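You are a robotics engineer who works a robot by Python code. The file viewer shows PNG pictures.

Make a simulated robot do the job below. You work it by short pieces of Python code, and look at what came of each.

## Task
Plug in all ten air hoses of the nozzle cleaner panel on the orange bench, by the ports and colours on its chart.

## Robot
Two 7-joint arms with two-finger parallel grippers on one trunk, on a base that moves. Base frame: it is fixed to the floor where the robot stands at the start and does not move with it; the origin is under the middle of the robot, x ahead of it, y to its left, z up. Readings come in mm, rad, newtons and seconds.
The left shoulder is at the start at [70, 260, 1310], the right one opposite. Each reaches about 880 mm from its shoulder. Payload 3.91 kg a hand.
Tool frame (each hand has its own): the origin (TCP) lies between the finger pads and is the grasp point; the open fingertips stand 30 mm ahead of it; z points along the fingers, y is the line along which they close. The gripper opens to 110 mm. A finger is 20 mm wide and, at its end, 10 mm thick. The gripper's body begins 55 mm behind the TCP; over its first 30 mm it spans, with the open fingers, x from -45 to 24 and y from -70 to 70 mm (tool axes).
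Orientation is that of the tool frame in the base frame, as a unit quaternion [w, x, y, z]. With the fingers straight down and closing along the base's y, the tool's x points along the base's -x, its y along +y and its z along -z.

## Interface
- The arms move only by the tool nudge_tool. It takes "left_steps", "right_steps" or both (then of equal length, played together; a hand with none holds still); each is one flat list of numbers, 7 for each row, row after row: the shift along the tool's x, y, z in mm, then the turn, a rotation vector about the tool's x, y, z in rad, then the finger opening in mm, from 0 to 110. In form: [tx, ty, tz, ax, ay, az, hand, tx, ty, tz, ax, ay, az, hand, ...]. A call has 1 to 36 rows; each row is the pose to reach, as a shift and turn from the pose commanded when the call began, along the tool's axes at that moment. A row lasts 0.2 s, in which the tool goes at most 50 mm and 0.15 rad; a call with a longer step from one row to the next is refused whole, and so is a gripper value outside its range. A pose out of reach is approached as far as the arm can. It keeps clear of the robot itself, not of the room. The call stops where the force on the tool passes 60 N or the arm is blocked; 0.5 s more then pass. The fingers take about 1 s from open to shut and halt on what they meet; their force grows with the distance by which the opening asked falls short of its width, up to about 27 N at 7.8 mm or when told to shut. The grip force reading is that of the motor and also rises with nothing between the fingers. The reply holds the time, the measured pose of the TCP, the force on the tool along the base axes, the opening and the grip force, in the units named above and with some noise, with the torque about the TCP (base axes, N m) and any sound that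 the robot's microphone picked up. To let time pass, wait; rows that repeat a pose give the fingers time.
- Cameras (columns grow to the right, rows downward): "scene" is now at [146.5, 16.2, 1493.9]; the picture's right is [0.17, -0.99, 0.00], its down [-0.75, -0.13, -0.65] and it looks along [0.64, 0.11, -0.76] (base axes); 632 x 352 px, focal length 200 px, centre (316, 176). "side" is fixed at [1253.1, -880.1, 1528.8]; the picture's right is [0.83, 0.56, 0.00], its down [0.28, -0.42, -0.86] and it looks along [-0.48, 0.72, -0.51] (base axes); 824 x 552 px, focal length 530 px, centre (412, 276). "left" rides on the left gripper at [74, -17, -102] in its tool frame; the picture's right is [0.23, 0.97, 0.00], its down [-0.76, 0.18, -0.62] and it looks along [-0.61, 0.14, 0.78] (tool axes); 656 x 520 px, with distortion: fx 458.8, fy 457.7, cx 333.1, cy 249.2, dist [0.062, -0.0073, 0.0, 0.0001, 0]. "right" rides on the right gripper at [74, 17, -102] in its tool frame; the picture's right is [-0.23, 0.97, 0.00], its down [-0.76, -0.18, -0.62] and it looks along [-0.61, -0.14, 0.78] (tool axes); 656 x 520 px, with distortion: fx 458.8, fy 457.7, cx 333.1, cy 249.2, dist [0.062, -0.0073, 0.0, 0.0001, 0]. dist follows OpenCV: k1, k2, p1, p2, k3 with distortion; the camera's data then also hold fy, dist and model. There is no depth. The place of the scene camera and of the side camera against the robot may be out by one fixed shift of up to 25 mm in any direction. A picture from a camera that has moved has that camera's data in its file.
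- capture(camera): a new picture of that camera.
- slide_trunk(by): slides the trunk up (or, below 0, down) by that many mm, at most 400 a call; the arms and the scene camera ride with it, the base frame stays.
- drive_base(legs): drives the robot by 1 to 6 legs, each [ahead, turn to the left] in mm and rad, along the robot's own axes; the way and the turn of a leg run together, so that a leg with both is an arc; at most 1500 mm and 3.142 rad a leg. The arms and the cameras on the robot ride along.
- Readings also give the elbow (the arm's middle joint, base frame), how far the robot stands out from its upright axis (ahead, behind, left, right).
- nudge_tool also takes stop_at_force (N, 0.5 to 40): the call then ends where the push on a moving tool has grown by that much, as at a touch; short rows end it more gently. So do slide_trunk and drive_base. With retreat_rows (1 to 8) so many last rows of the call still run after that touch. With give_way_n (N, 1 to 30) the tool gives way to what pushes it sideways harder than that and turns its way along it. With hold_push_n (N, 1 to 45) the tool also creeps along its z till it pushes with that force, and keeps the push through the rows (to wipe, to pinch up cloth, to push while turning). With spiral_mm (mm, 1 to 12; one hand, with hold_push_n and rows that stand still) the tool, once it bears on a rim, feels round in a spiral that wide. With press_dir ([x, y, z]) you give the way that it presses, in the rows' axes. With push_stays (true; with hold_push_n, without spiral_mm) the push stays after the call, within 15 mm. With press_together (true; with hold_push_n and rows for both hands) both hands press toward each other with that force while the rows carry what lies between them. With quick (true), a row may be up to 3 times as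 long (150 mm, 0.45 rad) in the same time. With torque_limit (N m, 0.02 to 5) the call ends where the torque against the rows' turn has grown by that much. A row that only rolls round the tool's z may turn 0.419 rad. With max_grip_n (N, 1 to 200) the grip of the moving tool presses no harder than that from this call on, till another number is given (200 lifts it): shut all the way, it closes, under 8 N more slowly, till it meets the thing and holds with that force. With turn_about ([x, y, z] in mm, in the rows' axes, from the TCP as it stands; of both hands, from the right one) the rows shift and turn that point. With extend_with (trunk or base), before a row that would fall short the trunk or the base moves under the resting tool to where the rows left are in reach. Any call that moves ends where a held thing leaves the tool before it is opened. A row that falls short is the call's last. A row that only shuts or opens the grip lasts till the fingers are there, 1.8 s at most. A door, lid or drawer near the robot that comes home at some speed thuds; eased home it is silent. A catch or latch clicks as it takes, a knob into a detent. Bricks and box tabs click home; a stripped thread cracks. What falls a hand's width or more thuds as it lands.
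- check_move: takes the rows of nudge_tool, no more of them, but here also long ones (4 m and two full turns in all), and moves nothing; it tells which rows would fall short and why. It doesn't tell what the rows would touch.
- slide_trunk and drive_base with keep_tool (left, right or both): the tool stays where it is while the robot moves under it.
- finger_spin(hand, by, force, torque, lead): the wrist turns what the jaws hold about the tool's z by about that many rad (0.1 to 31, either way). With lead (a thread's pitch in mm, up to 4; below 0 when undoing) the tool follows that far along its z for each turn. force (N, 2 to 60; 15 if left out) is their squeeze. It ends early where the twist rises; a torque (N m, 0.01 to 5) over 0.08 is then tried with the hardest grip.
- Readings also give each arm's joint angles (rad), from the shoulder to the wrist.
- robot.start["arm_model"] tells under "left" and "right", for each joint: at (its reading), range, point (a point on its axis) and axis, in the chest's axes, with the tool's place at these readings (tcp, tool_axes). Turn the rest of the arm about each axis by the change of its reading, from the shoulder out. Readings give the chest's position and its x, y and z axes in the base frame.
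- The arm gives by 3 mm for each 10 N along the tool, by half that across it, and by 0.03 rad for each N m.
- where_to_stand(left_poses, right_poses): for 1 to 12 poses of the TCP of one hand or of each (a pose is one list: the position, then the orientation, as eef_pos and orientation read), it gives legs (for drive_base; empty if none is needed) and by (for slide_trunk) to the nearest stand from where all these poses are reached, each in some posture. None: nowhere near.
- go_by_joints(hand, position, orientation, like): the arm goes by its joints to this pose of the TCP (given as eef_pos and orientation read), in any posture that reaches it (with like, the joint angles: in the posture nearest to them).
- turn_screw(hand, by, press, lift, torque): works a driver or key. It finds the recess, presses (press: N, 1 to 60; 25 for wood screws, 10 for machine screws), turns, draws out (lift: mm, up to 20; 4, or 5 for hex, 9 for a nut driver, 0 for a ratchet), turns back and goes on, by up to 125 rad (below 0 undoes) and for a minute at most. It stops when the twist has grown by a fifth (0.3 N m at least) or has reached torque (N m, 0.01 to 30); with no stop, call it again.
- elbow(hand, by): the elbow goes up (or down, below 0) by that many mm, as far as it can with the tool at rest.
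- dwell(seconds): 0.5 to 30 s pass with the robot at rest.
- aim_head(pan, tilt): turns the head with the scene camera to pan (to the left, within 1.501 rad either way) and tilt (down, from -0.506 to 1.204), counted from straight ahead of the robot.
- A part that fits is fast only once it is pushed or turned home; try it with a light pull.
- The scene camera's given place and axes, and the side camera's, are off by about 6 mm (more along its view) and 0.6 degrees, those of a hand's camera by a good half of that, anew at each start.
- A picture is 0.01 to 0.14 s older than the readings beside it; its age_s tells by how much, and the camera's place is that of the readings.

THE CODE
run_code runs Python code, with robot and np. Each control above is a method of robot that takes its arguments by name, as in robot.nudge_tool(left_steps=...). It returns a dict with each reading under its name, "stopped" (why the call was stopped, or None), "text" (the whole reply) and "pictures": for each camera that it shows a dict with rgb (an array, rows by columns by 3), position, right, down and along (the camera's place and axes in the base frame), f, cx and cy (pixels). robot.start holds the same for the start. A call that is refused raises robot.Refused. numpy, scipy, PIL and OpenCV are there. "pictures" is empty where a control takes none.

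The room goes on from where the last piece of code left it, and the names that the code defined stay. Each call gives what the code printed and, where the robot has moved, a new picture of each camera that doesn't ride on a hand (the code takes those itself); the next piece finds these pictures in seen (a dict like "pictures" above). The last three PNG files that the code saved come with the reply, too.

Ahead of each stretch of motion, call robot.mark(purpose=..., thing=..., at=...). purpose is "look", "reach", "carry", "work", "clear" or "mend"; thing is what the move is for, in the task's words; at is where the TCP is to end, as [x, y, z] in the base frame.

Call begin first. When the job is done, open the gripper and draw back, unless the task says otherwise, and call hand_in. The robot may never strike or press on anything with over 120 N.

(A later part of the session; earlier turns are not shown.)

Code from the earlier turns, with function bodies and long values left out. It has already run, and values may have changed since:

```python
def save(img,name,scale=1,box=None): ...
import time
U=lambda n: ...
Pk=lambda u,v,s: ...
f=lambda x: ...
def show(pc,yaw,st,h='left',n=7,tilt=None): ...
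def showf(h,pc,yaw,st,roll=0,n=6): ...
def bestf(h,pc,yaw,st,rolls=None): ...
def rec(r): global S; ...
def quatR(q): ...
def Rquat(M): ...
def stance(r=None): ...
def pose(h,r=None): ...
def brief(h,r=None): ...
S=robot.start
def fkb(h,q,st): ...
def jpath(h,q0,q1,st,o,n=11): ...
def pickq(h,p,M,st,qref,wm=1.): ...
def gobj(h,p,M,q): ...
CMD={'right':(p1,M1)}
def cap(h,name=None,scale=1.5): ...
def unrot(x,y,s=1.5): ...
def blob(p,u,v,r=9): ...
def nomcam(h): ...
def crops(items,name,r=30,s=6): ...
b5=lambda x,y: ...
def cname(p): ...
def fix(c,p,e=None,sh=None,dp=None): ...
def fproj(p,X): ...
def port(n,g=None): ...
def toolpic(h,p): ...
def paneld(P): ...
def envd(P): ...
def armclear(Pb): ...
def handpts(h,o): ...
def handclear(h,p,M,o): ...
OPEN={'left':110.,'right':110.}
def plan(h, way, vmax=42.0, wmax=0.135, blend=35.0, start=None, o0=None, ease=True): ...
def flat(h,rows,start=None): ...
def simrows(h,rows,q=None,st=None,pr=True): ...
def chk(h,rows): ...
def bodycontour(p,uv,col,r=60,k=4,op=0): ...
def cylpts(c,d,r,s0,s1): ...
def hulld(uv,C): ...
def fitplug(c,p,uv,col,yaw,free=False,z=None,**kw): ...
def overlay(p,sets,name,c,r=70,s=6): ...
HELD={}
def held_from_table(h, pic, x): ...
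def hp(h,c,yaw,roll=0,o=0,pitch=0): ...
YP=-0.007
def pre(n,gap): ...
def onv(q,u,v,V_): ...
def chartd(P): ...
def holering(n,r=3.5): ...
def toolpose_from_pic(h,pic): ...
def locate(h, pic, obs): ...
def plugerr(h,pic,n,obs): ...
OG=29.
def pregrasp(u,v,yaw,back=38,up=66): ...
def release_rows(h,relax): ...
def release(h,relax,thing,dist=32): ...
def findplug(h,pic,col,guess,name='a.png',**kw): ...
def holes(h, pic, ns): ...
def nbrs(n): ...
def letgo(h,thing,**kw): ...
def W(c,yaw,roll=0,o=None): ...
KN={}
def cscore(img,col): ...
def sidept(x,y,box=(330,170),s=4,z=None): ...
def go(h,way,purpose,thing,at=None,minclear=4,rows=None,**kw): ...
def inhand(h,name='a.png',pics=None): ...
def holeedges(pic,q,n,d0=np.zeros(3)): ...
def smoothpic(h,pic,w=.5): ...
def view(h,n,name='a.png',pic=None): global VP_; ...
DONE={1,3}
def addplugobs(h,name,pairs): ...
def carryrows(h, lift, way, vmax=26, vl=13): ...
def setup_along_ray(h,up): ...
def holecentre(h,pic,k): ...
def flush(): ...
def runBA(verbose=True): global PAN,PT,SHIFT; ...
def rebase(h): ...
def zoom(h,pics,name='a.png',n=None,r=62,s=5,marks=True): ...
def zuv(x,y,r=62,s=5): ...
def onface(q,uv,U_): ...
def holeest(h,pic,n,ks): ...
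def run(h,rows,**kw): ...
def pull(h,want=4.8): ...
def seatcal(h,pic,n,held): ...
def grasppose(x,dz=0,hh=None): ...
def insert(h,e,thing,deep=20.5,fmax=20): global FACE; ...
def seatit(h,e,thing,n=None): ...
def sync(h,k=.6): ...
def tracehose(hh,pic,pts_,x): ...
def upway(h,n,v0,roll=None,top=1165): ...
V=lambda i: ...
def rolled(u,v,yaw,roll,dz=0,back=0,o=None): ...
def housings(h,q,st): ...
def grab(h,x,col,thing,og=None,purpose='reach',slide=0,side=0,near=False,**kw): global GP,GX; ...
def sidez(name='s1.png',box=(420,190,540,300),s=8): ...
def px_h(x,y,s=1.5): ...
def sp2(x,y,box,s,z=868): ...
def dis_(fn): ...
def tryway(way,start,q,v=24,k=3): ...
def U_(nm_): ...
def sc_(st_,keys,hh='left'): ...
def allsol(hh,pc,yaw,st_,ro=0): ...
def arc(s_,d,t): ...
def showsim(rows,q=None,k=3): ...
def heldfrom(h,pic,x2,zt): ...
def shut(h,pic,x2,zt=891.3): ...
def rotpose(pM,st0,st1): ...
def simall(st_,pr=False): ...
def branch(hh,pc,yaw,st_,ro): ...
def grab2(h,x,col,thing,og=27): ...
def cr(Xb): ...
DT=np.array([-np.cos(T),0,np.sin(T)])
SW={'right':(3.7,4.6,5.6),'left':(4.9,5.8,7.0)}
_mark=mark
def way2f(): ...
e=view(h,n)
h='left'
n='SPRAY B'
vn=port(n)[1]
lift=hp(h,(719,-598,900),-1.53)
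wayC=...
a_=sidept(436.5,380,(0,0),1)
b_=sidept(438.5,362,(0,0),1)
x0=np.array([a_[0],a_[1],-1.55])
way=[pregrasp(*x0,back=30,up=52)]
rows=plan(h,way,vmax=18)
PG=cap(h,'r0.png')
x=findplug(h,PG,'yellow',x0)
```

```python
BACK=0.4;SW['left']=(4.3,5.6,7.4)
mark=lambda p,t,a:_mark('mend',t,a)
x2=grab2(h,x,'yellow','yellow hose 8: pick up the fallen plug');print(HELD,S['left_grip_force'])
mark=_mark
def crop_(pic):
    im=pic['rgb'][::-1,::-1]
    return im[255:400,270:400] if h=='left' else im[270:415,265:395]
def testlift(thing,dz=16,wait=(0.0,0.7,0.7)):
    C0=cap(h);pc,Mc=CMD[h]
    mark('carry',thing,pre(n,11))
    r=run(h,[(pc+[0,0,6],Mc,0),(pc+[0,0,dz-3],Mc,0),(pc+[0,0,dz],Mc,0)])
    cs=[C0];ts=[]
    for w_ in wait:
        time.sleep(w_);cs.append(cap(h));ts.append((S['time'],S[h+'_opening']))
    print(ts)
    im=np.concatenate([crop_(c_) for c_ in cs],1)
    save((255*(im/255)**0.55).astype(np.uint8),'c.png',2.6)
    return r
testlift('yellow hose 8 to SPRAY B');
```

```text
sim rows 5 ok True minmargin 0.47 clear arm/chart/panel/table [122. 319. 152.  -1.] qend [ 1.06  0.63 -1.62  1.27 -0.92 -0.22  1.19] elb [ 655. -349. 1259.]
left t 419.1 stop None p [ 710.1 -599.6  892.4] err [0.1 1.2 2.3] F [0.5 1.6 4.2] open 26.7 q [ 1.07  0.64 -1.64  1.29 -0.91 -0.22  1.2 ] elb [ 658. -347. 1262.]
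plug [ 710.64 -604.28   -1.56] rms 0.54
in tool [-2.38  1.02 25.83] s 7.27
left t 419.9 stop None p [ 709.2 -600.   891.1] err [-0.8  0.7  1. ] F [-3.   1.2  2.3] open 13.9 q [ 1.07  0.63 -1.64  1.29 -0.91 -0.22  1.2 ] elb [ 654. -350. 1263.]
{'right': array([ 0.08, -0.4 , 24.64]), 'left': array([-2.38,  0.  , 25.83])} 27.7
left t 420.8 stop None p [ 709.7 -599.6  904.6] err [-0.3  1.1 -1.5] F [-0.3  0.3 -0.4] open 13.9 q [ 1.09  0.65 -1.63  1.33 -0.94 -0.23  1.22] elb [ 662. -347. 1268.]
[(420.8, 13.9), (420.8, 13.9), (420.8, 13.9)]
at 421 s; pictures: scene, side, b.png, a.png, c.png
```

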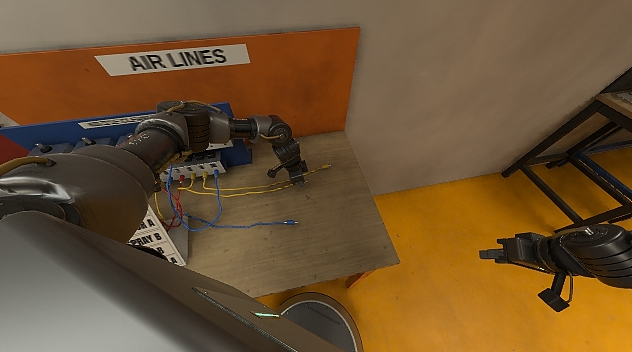

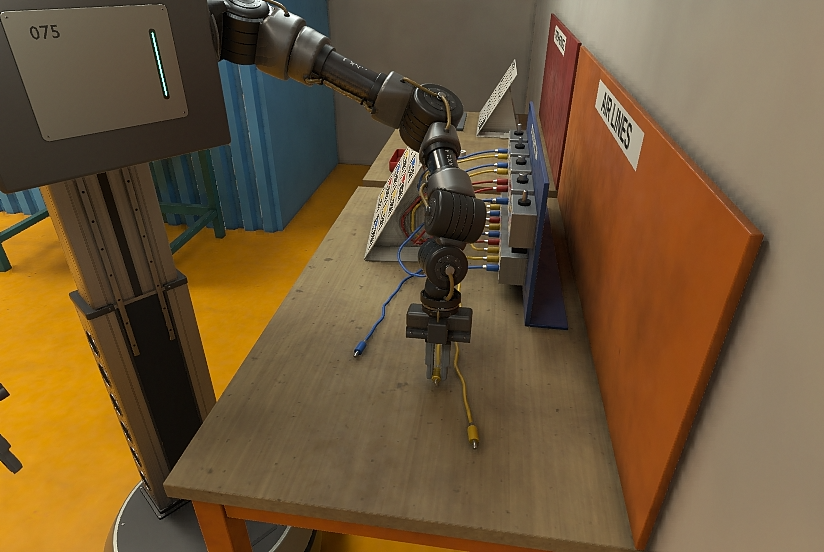

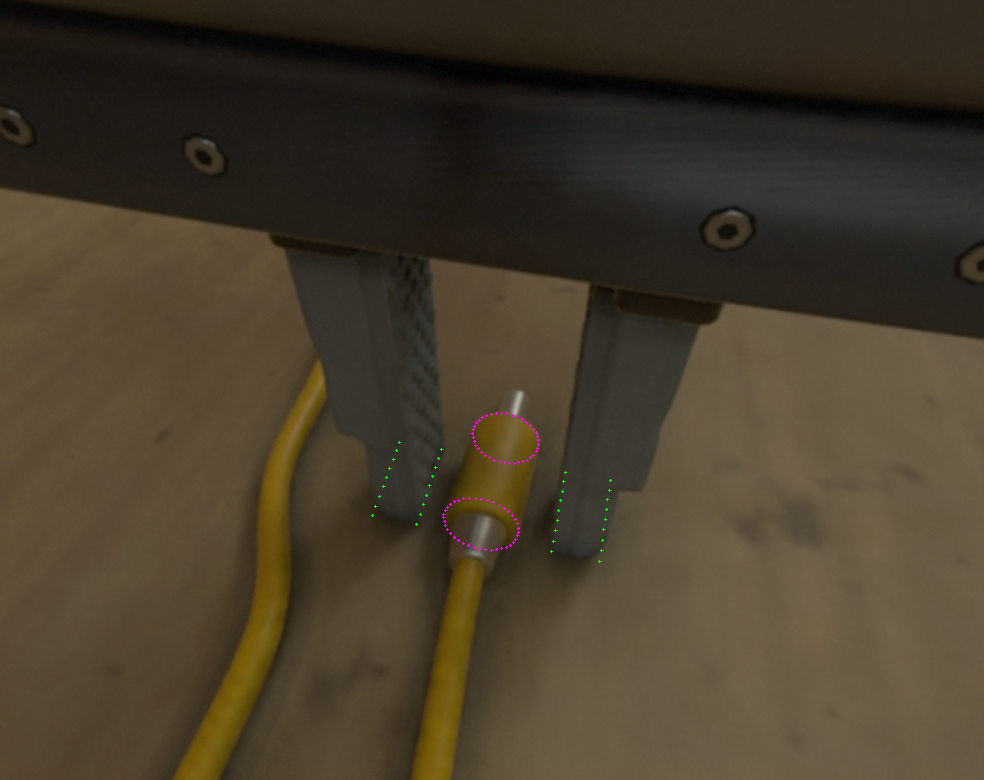

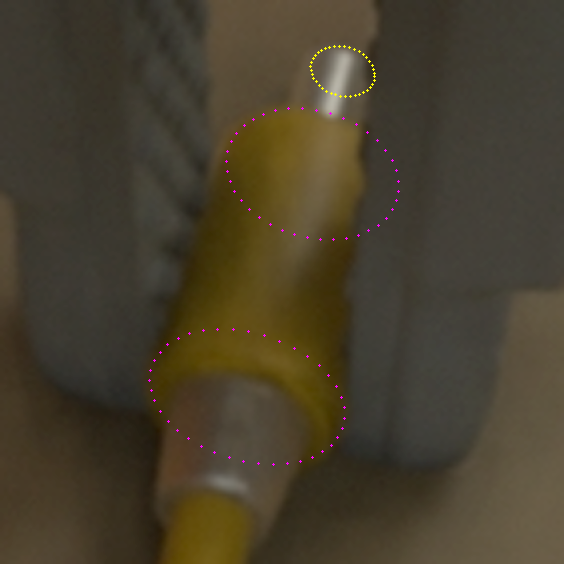

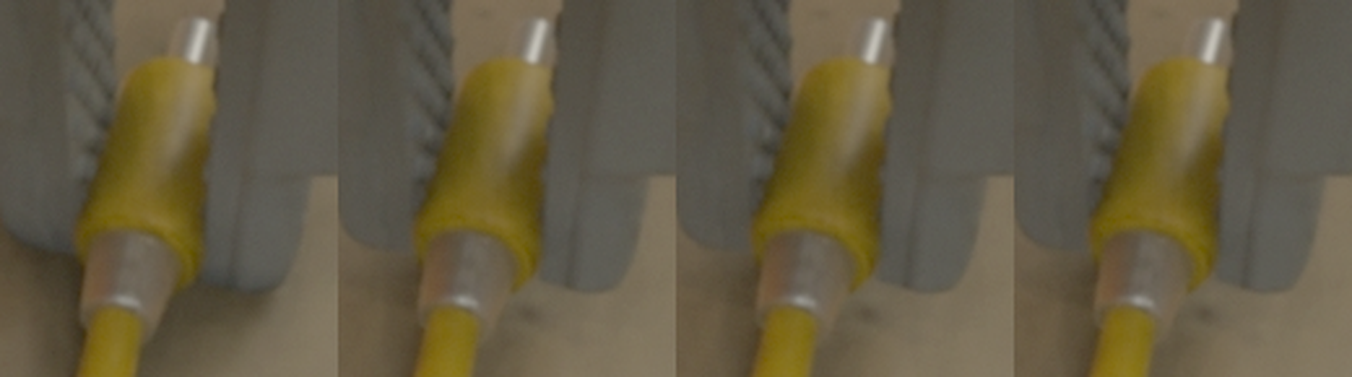

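```python
HELD[h]=HELD[h]-0.85*DT
lift=hp(h,(710,-602,915),-1.56,0,0,0.03)
wayC=[hp(h,(712,-570,1000),-1.48,-0.04,0,0.14),hp(h,(724,-450,1105),-1.12,-0.1,0,0.2),hp(h,(752,-320,1150),-0.55,-0.15,0,0.15),hp(h,(765,vn-22,1135),-0.18,-0.15,0,0.06)]+upway(h,n,0)
rows=carryrows(h,lift,wayC,vmax=24,vl=11)
r=go(h,wayC,'carry','yellow hose 8 to SPRAY B',rows=rows)
sync(h)
e=view(h,n);print(e)
sidez('s1.png',(360,100,560,330),4.5)
```

```text
sim rows 28 ok True minmargin 0.25 clear arm/chart/panel/table [97. 72. 21. 25.] qend [ 1.18  1.59 -1.54  1.7  -0.97 -0.06  2.31] elb [ 555.  -49. 1411.]
left t 426.8 stop None p [ 781.3 -216.5 1069.3] err [-0.1  2.6 -0.4] F [-0.1  0.6  0.3] open 13.8 q [ 1.11  1.6  -1.47  1.72 -0.97 -0.06  2.31] elb [ 550.  -47. 1410.]
reading-cmd [ 1.05 -1.48  0.22]
edges {'SPRAY B': 20, 'FLAP A': 32}
shift [ 0.82 -1.85  0.35  0.06] tip->hole [11.13 -0.6   0.24] axis [1.0, -0.008, 0.006]
[11.13 -0.6   0.24]
at 427 s; pictures: scene, side, a.png, s1.png
```

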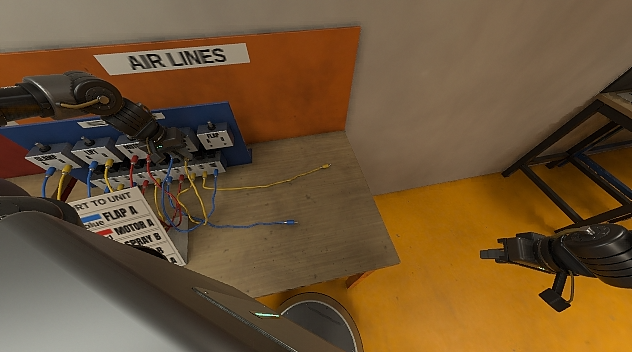

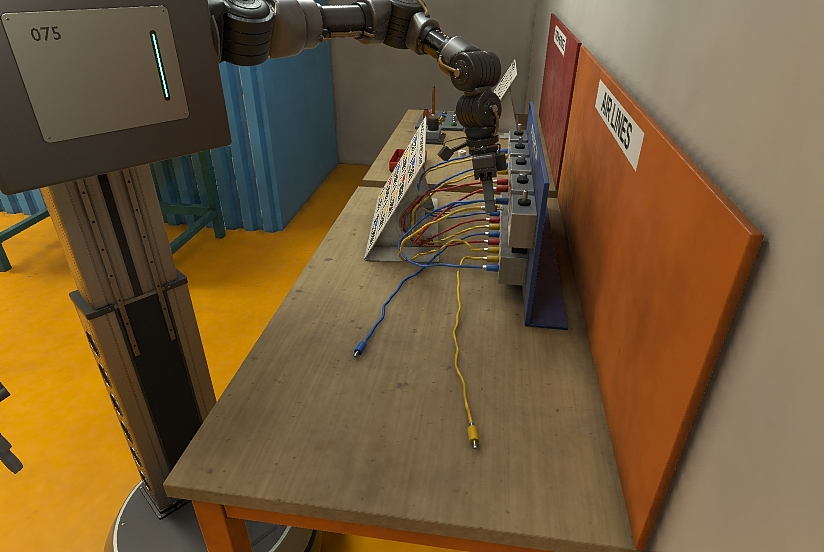

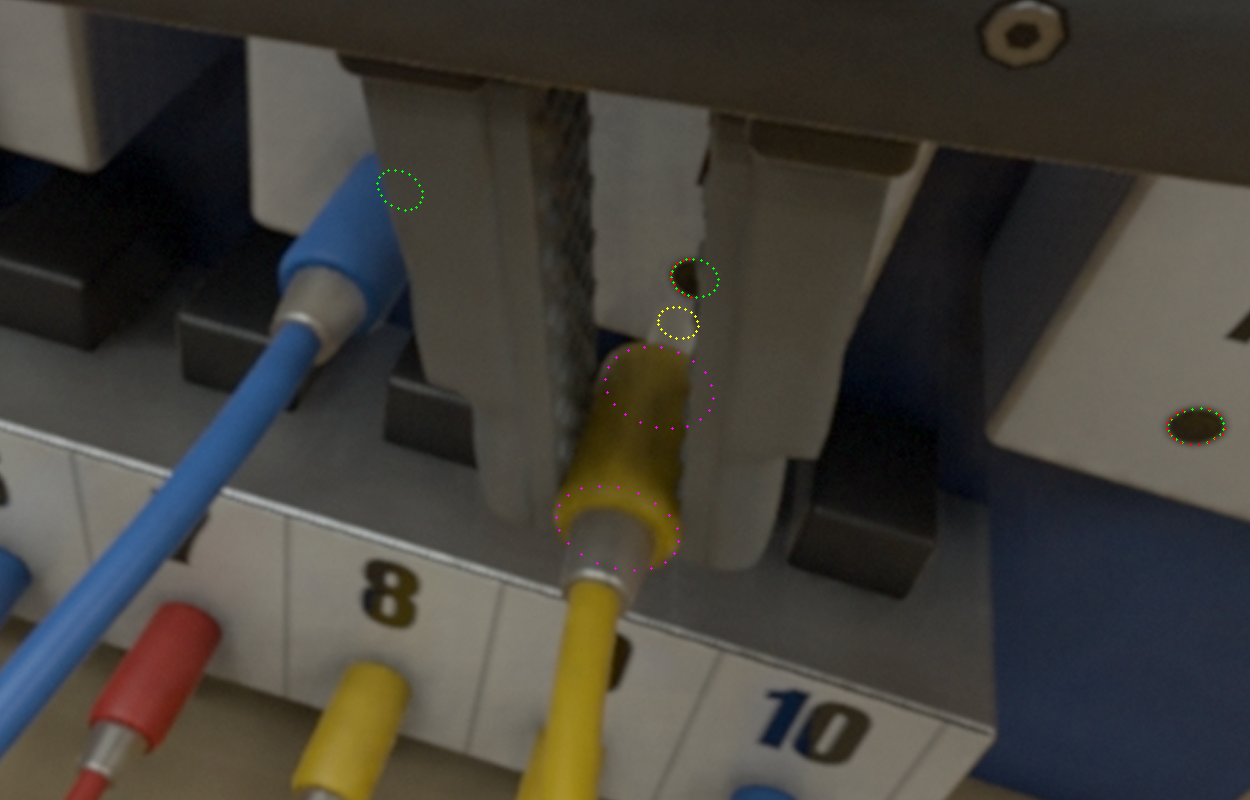

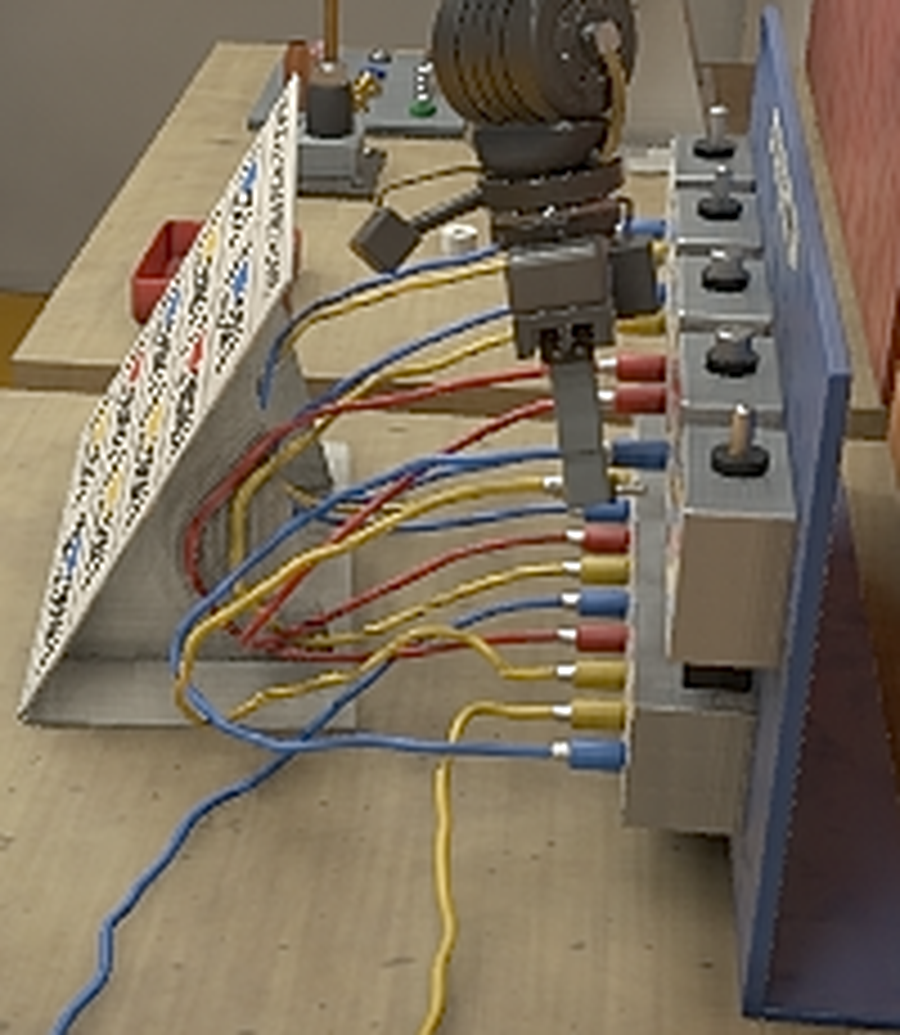

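```python
ok=seatit(h,e+[0,0,-0.1],'yellow hose 8 at SPRAY B',n);print(ok,DONE)
PG=cap(h,'r0.png')
sidez('s1.png',(330,130,560,470),3.2)
```

```text
left t 428.7 stop None p [ 797.4 -218.  1069.4] err [-2.1 -0.3 -0.1] F [-5.4  1.   0.4] open 13.8 q [ 1.12  1.56 -1.45  1.64 -0.99 -0.04  2.28] elb [ 562.  -53. 1405.]
depth [ 4.94 -0.3  -0.15]
left t 430.1 stop None p [ 805.9 -218.1 1070.7] err [-7.1 -0.3  1.2] F [-12.8   0.2  -1.1] open 13.8 q [ 1.13  1.53 -1.44  1.57 -1.03 -0.01  2.25] elb [ 573.  -64. 1400.]
{'heard': 'snap'}
depth [13.39 -0.43  1.15] heard snap
left t 430.7 stop None p [ 805.7 -218.7 1069.9] err [ 3.1 -0.9  0.4] F [5.1 1.4 1.4] open 13.8 q [ 1.12  1.55 -1.44  1.61 -1.   -0.04  2.28] elb [ 564.  -60. 1404.]
pull 5.1 N, moved -0.2 mm
HOLDS
SPRAY B ['FLAP A'] shift [ 0.34 -0.04  0.47] hole-held: s 13.77 up 0.65 y 0.56
SPRAY B ['FLAP A'] shift [ 0. -0.  0.] hole-held: s 13.43 up 0.20 y 0.67
True {1, 2, 3, 4, 'CLAMP B', 5, 7, 8, 9, 6, 'MOTOR A', 10, 'MOTOR B', 'LIFT A', 'LIFT B', 'CLAMP A', 'SPRAY A', 'SPRAY B'}
at 431 s; pictures: scene, side, r0.png, s1.png
```

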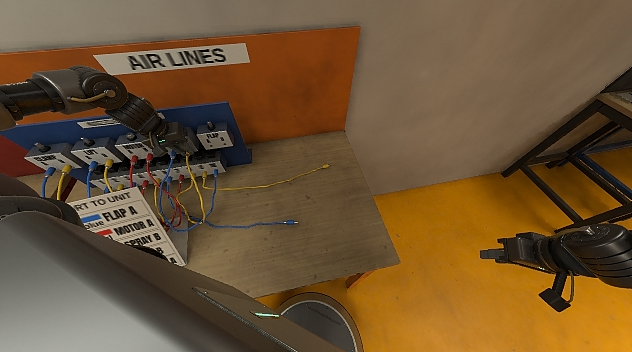

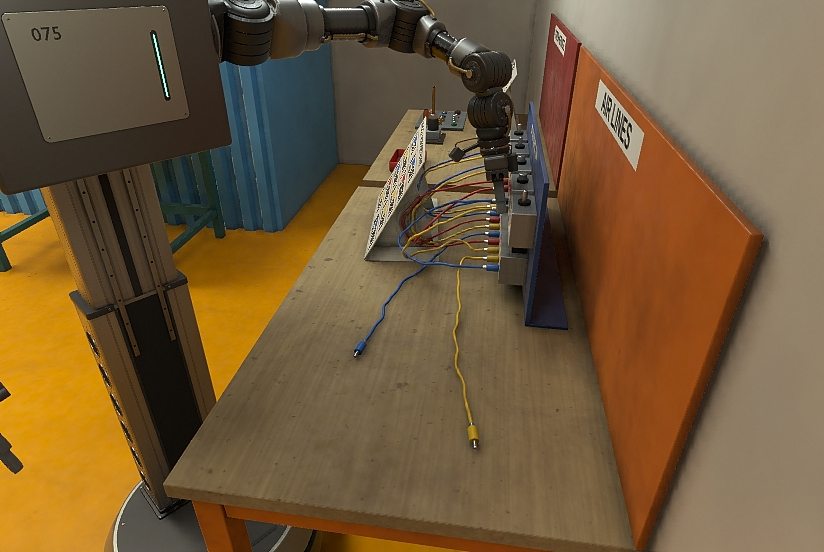

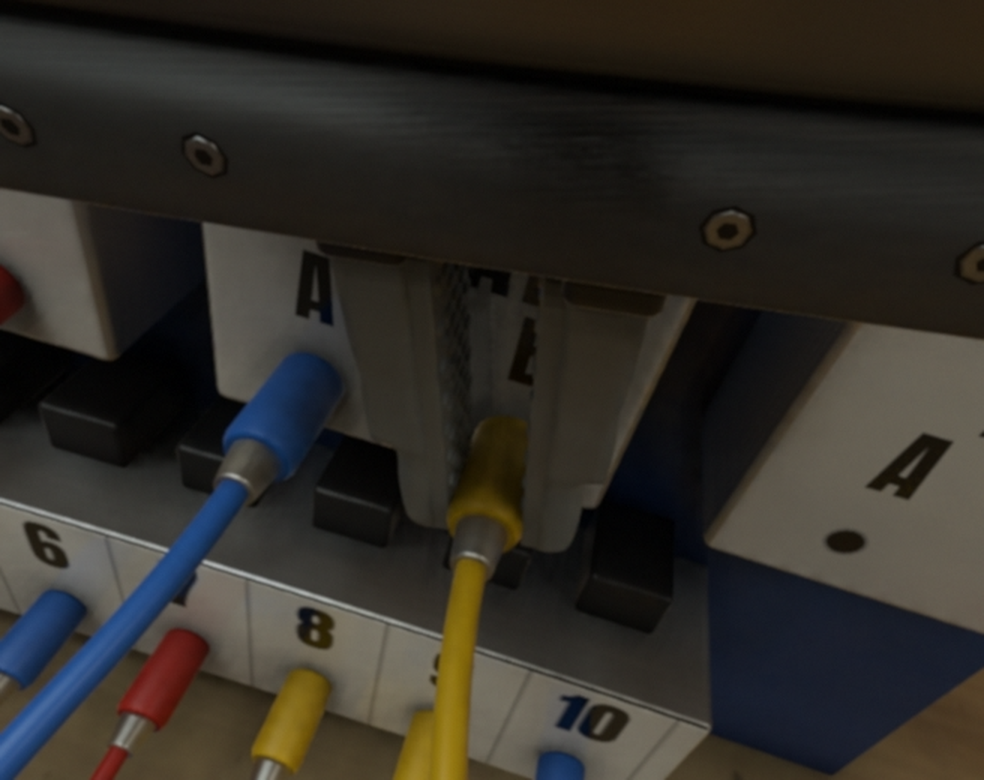

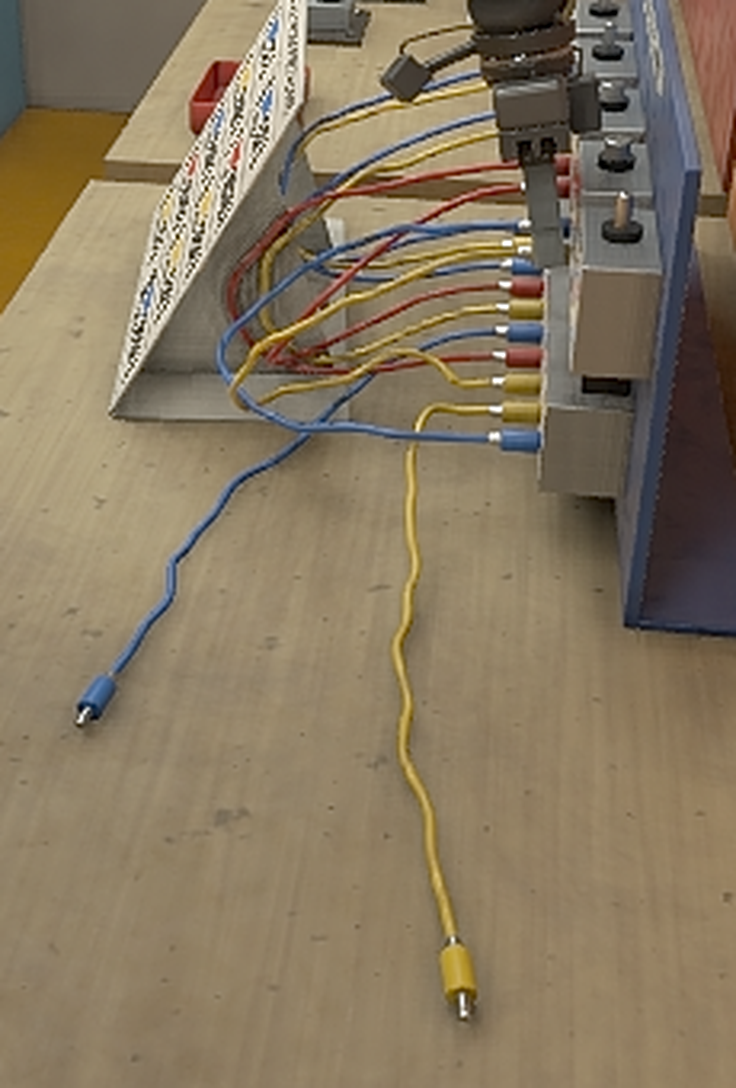

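```python
letgo(h,'yellow hose 8 at SPRAY B'); sync(h)
x0=KN['blue2 R']
wayA=[W((765,-280,1105),-0.3,-0.15),W((700,-400,1060),-0.95,-0.1),W((605,-485,975),-1.55,-0.04),pregrasp(*x0,back=30,up=52)]
rowsA=plan(h,wayA);o=showsim(rowsA)
r=go(h,wayA,'reach','blue hose 6, free end',rows=rowsA)
sync(h)
PG=cap(h,'r0.png');x=findplug(h,PG,'blue',x0);print(x)
```

```text
left t 432.7 stop None p [ 799.1 -213.  1100.1] err [-0.1 -0.  -0.5] F [1.1 0.2 0. ] open 26.3 q [ 1.16  1.59 -1.38  1.66 -1.1  -0.02  2.28] elb [ 560.  -49. 1414.]
sim rows 15 ok True minmargin 0.24 clear arm/chart/panel/table [99. 98. 16. 51.] qend [ 0.93  0.92 -1.55  2.05 -1.06 -0.53  1.35] elb [ 643. -235. 1265.]
0 [ 791. -227. 1107.] [ 1.17  1.59 -1.37  1.7  -1.13 -0.03  2.26] True [112.  98.  16. 212.]
3 [ 746. -305. 1119.] [ 1.21  1.52 -1.33  1.92 -1.22 -0.05  2.14] True [114. 121.  55. 225.]
6 [ 709. -376. 1092.] [ 1.19  1.37 -1.36  2.01 -1.23 -0.11  1.96] True [105. 142.  76. 198.]
9 [ 654. -436. 1044.] [ 1.12  1.21 -1.42  2.09 -1.19 -0.25  1.77] True [120. 169. 127. 151.]
12 [ 591. -487.  981.] [ 1.01  1.   -1.51  2.09 -1.13 -0.43  1.51] True [120. 207. 192.  89.]
14 [ 559. -503.  942.] [ 0.93  0.92 -1.55  2.05 -1.06 -0.53  1.35] True [100. 219. 228.  51.]
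sim rows 15 ok True minmargin 0.24 clear arm/chart/panel/table [99. 98. 16. 51.] qend [ 0.93  0.92 -1.55  2.05 -1.06 -0.53  1.35] elb [ 643. -235. 1265.]
left t 436.2 stop None p [ 558.9 -504.1  942.1] err [-0.5 -1.5  0. ] F [ 0.4  0.8 -0.5] open 28.6 q [ 0.98  0.91 -1.63  2.05 -1.02 -0.53  1.36] elb [ 647. -242. 1275.]
plug [ 550.21 -533.3    -1.75] rms 0.36
[ 550.21 -533.3    -1.75]
at 436 s; pictures: scene, side, r0.png, a.png
```

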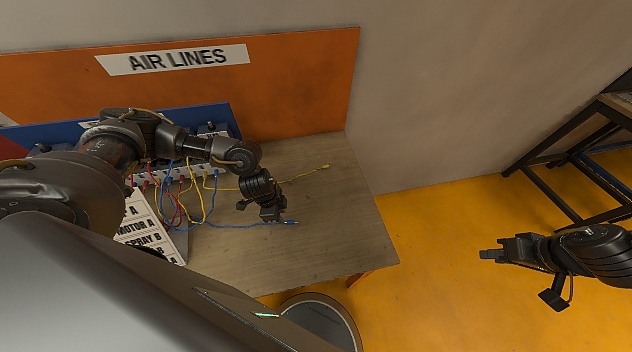

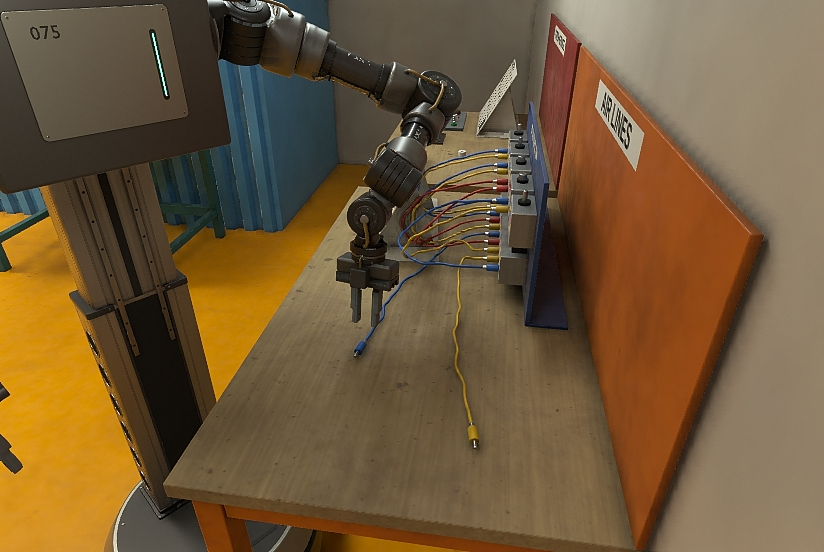

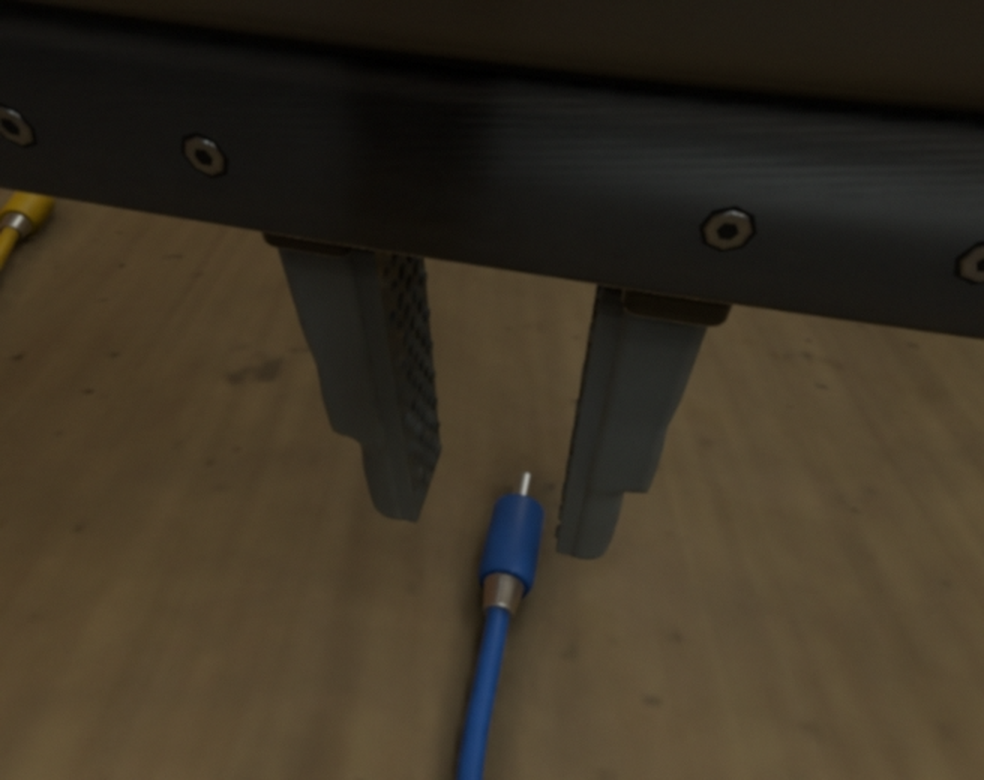

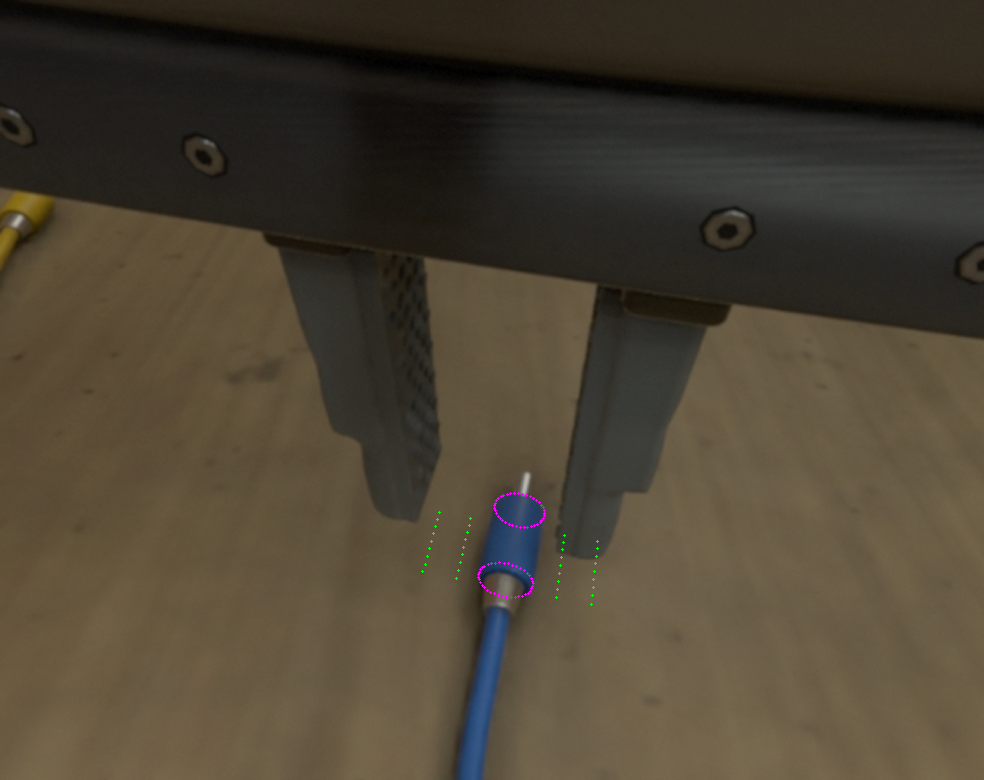

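```python
n='FLAP A';vn=port(n)[1]
BACK=0.2
x2=grab2(h,x,'blue','blue hose 6, free end');print(HELD,S['left_grip_force'])
testlift('blue hose 6 to FLAP A',wait=(0.0,0.5));
lift=hp(h,(552,-530,912),-1.75,0,0,0.03)
wayC=[hp(h,(578,-500,975),-1.62,-0.04,0,0.14),hp(h,(650,-440,1040),-1.15,-0.1,0,0.18),hp(h,(730,-368,1068),-0.55,-0.15,0,0.1),hp(h,(768,vn-14,1058),-0.12,-0.15,0,0.02),hp(h,pre(n,11)+[0,-2,0],YP,-0.15)]
rows=carryrows(h,lift,wayC,vmax=22,vl=11);o=showsim(rows)
```

```text
sim rows 5 ok True minmargin 0.47 clear arm/chart/panel/table [ 99. 229. 236.  -1.] qend [ 0.89  0.81 -1.65  1.89 -0.9  -0.57  1.29] elb [ 639. -268. 1238.]
left t 437.6 stop None p [ 550.2 -528.1  891.8] err [-0.8  0.7  1.7] F [-0.5 -0.1  0.9] open 26.6 q [ 0.9   0.81 -1.66  1.88 -0.9  -0.56  1.29] elb [ 637. -270. 1241.]
plug [ 550.55 -532.46   -1.75] rms 0.72
in tool [ 0.65  0.56 25.24] s 4.18
shift -1.4224458980216177
left t 438.4 stop None p [ 552.7 -526.5  891.2] err [1.4 0.9 2.1] F [0.4 2.1 4.5] open 26.6 q [ 0.9   0.81 -1.66  1.89 -0.89 -0.56  1.29] elb [ 640. -268. 1241.]
plug [ 552.8  -531.75   -1.74] rms 0.93
in tool [-1.56  0.09 25.67] s 6.43
left t 439.0 stop None p [ 552.4 -526.4  891.2] err [1.2 1.  2.1] F [-0.5  1.5  6.5] open 13.6 q [ 0.9   0.81 -1.66  1.89 -0.89 -0.56  1.29] elb [ 640. -266. 1239.]
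{'right': array([ 0.08, -0.4 , 24.64]), 'left': array([-1.56,  0.  , 25.67])} 26.8
left t 439.9 stop None p [ 553.2 -527.6  905.9] err [ 1.9 -0.2  0.8] F [ 0.1  0.  -0.4] open 13.6 q [ 0.92  0.82 -1.65  1.93 -0.94 -0.56  1.34] elb [ 643. -265. 1249.]
[(439.9, 13.6), (439.9, 13.6)]
sim rows 22 ok True minmargin 0.32 clear arm/chart/panel/table [ 95. 135.  21.  23.] qend [ 1.14  1.46 -1.43  1.78 -1.07 -0.17  2.49] elb [ 590.  -82. 1393.]
0 [ 552. -526.  915.] [ 0.93  0.84 -1.64  1.96 -0.95 -0.56  1.35] True [106. 239. 245.  23.]
3 [ 558. -517.  945.] [ 0.97  0.91 -1.62  2.05 -0.96 -0.53  1.39] True [110. 229. 233.  53.]
6 [ 578. -493.  991.] [ 1.    1.08 -1.56  2.15 -0.93 -0.43  1.43] True [121. 202. 201.  99.]
9 [ 615. -458. 1032.] [ 1.05  1.25 -1.51  2.19 -0.91 -0.35  1.59] True [107. 173. 165. 140.]
12 [ 657. -421. 1066.] [ 1.09  1.38 -1.47  2.18 -0.92 -0.27  1.8 ] True [ 98. 152. 119. 173.]
15 [ 704. -379. 1084.] [ 1.14  1.45 -1.43  2.09 -0.99 -0.22  2.07] True [100. 140.  84. 191.]
18 [ 743. -334. 1087.] [ 1.16  1.48 -1.42  1.97 -1.05 -0.19  2.32] True [108. 136.  57. 194.]
21 [ 781. -296. 1070.] [ 1.14  1.46 -1.43  1.78 -1.07 -0.17  2.49] True [ 98. 136.  21. 177.]
at 440 s; pictures: scene, side, b.png, a.png, c.png
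```

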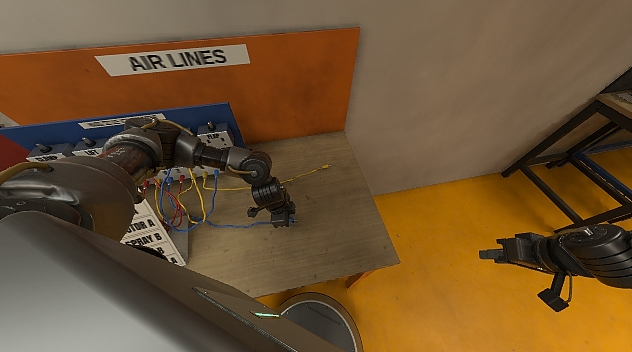

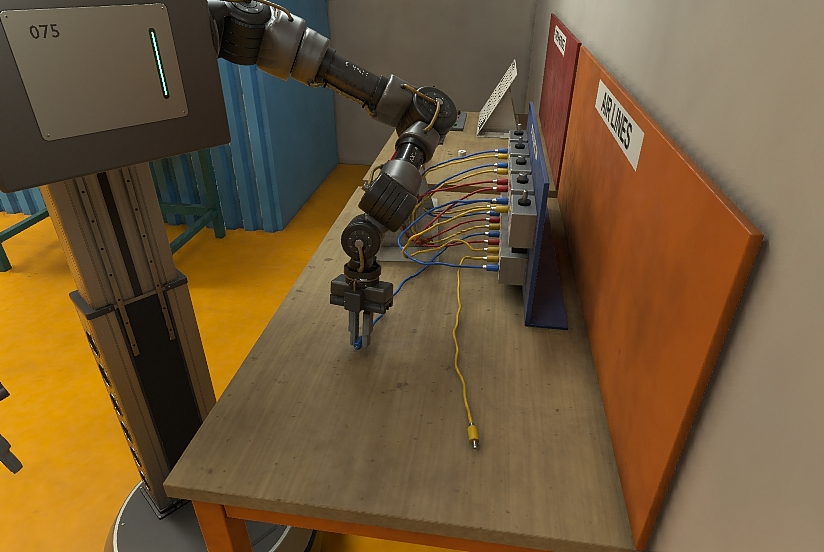

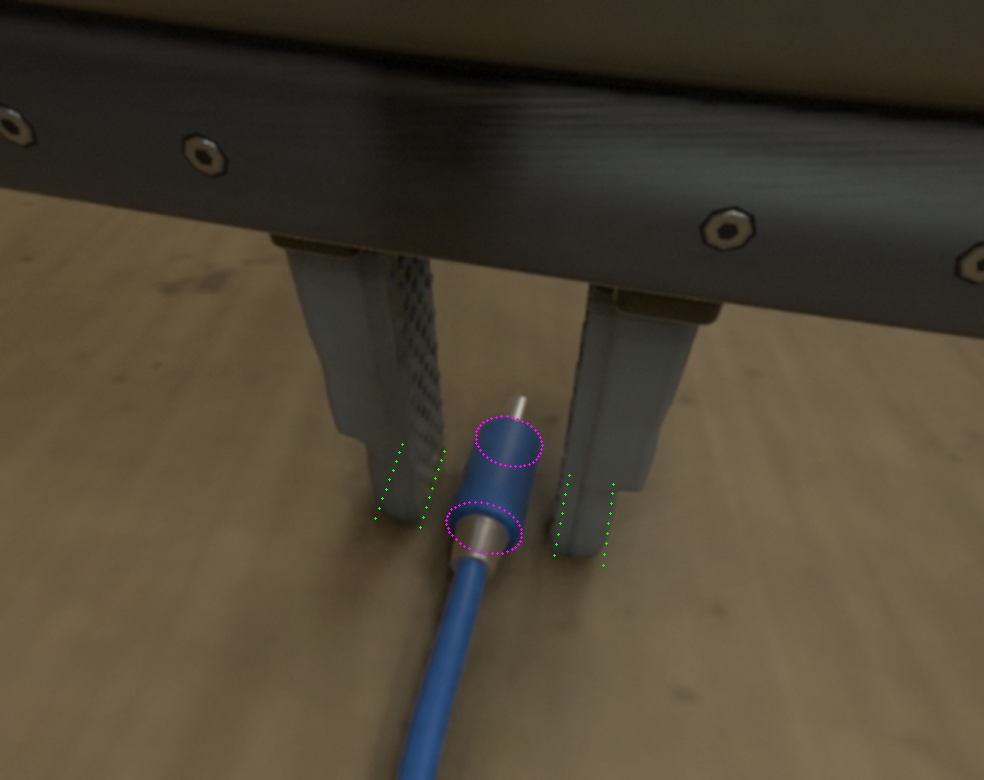

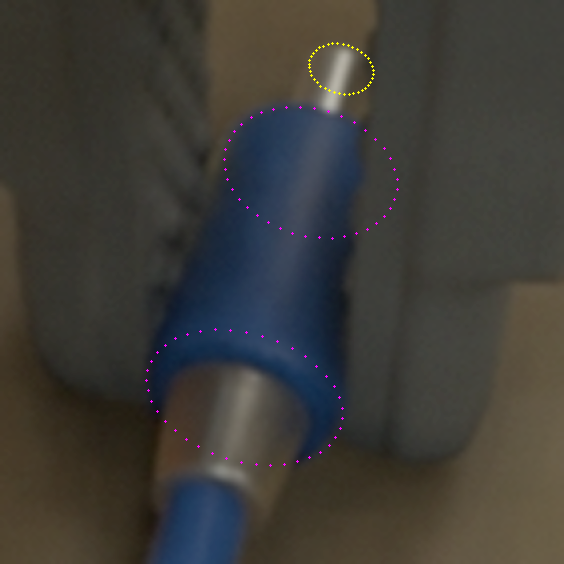

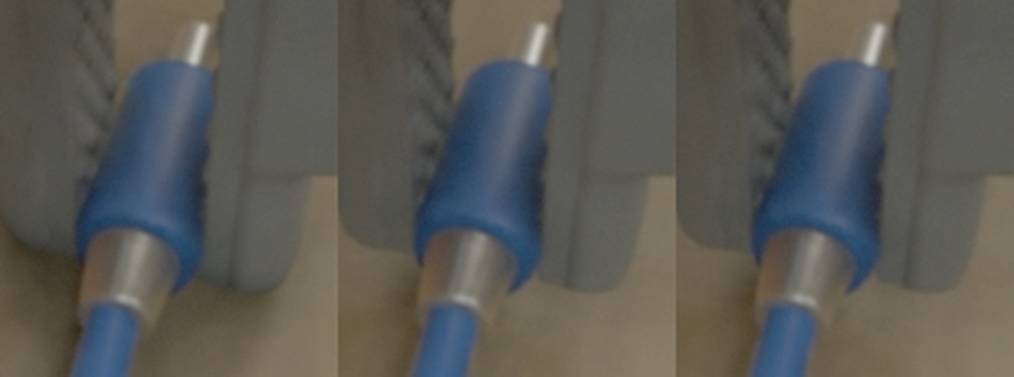

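```python
print(h,n,len(rows))
r=go(h,wayC,'carry','blue hose 6 to FLAP A',rows=rows); sync(h); e=view(h,n); print(e)
```

```text
left FLAP A 22
sim rows 22 ok True minmargin 0.32 clear arm/chart/panel/table [ 95. 135.  21.  23.] qend [ 1.14  1.46 -1.43  1.78 -1.07 -0.17  2.49] elb [ 590.  -82. 1393.]
left t 445.0 stop None p [ 781.7 -294.7 1071.3] err [0.8 1.6 1.6] F [-0.5  0.  -0.3] open 13.6 q [ 1.06  1.46 -1.33  1.77 -1.08 -0.17  2.48] elb [ 588.  -80. 1391.]
reading-cmd [ 0.2  -1.67 -1.01]
edges {'FLAP A': 22, 'FLAP B': 40}
shift [ 0.26 -1.21  0.32  0.09] tip->hole [10.5   0.3  -0.44] axis [1.0, -0.005, 0.001]
[10.5   0.3  -0.44]
at 445 s; pictures: scene, side, a.png
```

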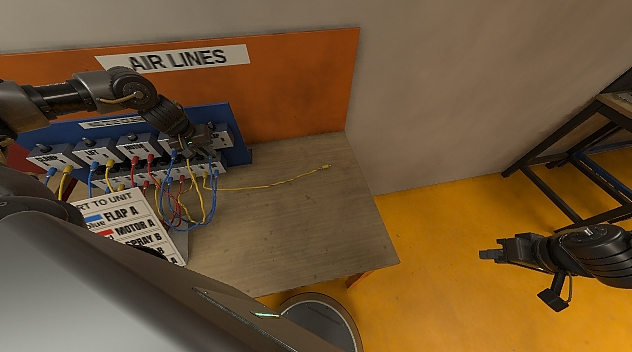

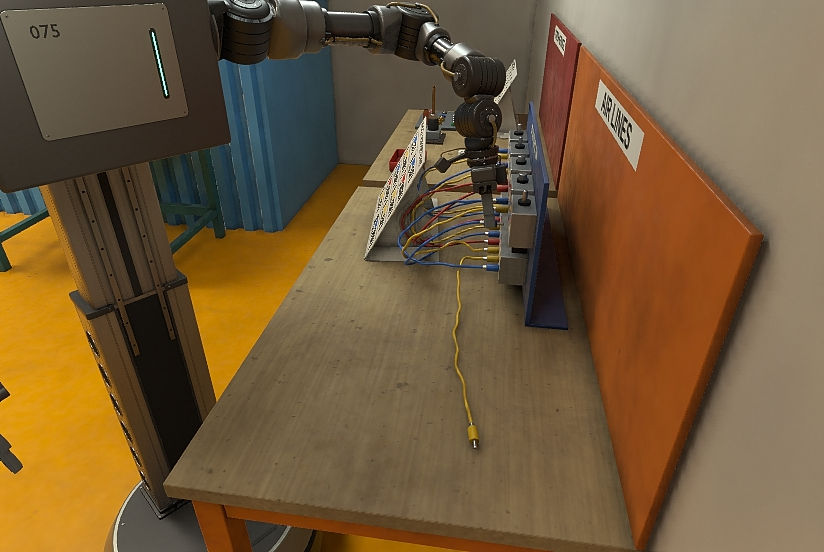

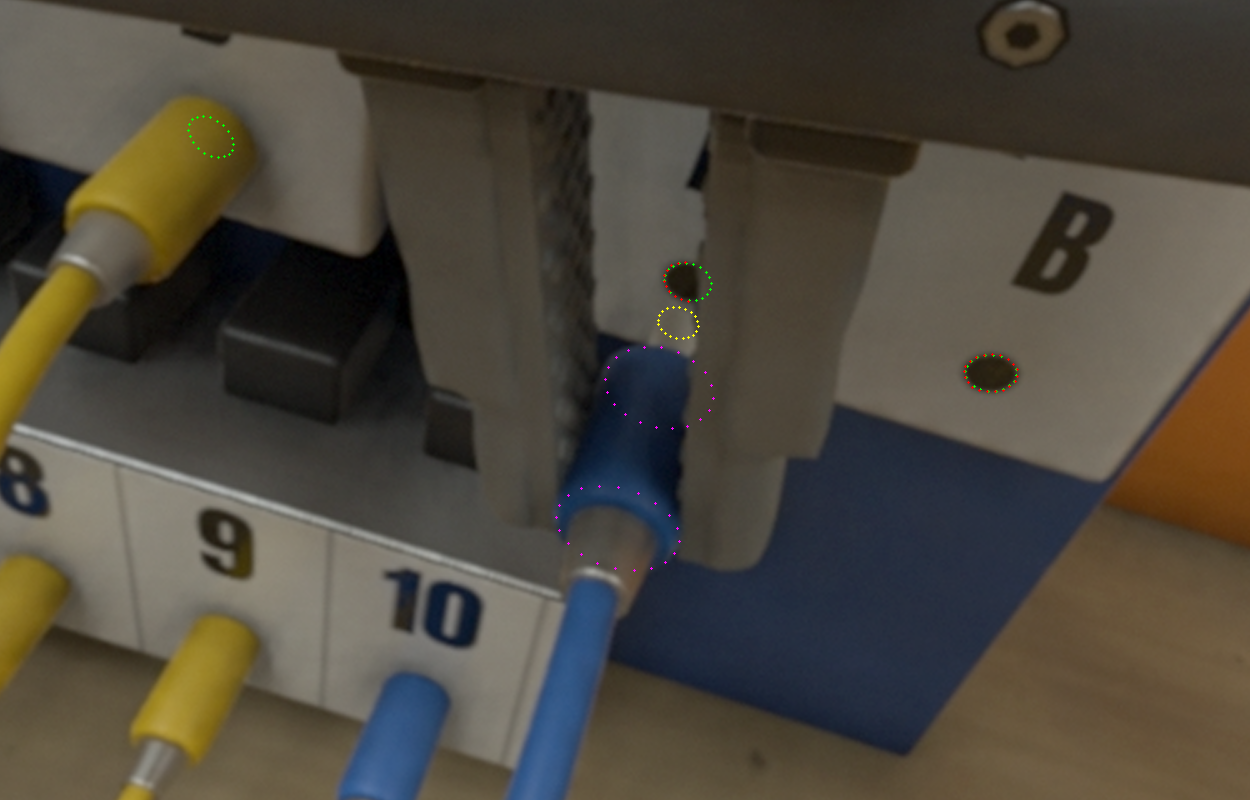

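```python
import inspect
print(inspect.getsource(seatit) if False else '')
ok=seatit(h,e,'blue hose 6 at FLAP A',n); print(ok, DONE)
```

```text
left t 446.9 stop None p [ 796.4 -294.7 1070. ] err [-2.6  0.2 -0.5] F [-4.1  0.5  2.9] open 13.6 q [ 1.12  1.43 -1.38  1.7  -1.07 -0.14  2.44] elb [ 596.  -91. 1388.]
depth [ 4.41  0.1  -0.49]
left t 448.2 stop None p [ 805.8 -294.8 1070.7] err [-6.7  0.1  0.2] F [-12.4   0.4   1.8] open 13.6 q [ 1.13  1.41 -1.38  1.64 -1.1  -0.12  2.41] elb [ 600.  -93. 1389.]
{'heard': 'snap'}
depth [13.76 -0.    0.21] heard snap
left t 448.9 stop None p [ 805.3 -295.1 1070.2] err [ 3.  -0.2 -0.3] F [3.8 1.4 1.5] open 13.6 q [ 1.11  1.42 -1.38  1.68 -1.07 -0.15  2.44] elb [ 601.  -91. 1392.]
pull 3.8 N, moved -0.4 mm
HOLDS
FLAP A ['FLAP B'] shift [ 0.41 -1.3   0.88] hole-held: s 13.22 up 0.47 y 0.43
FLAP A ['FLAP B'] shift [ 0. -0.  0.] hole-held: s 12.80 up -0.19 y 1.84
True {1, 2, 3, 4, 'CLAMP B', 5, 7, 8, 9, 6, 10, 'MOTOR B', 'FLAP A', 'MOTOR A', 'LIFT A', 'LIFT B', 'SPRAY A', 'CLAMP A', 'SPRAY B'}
at 449 s; pictures: scene, side
```

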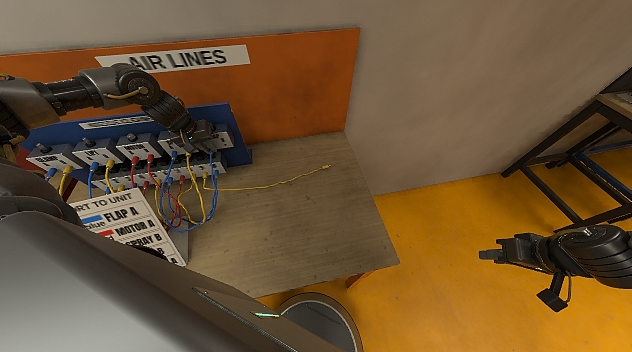

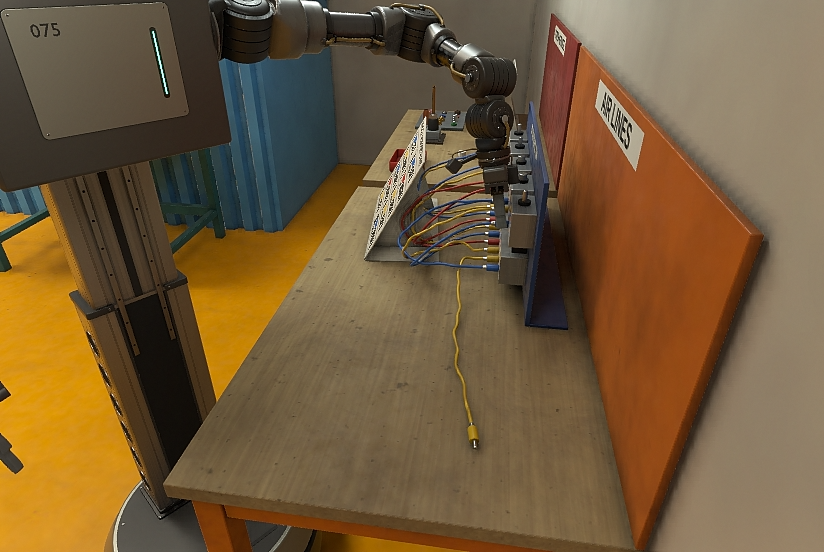

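```python
import inspect
print(OG, CMD[h][0], OPEN[h])
sidez('s1.png',(420,380,520,470),8)
```

```text
29.0 [ 802.39 -294.91 1070.49] 0
at 449 s; pictures: s1.png
```

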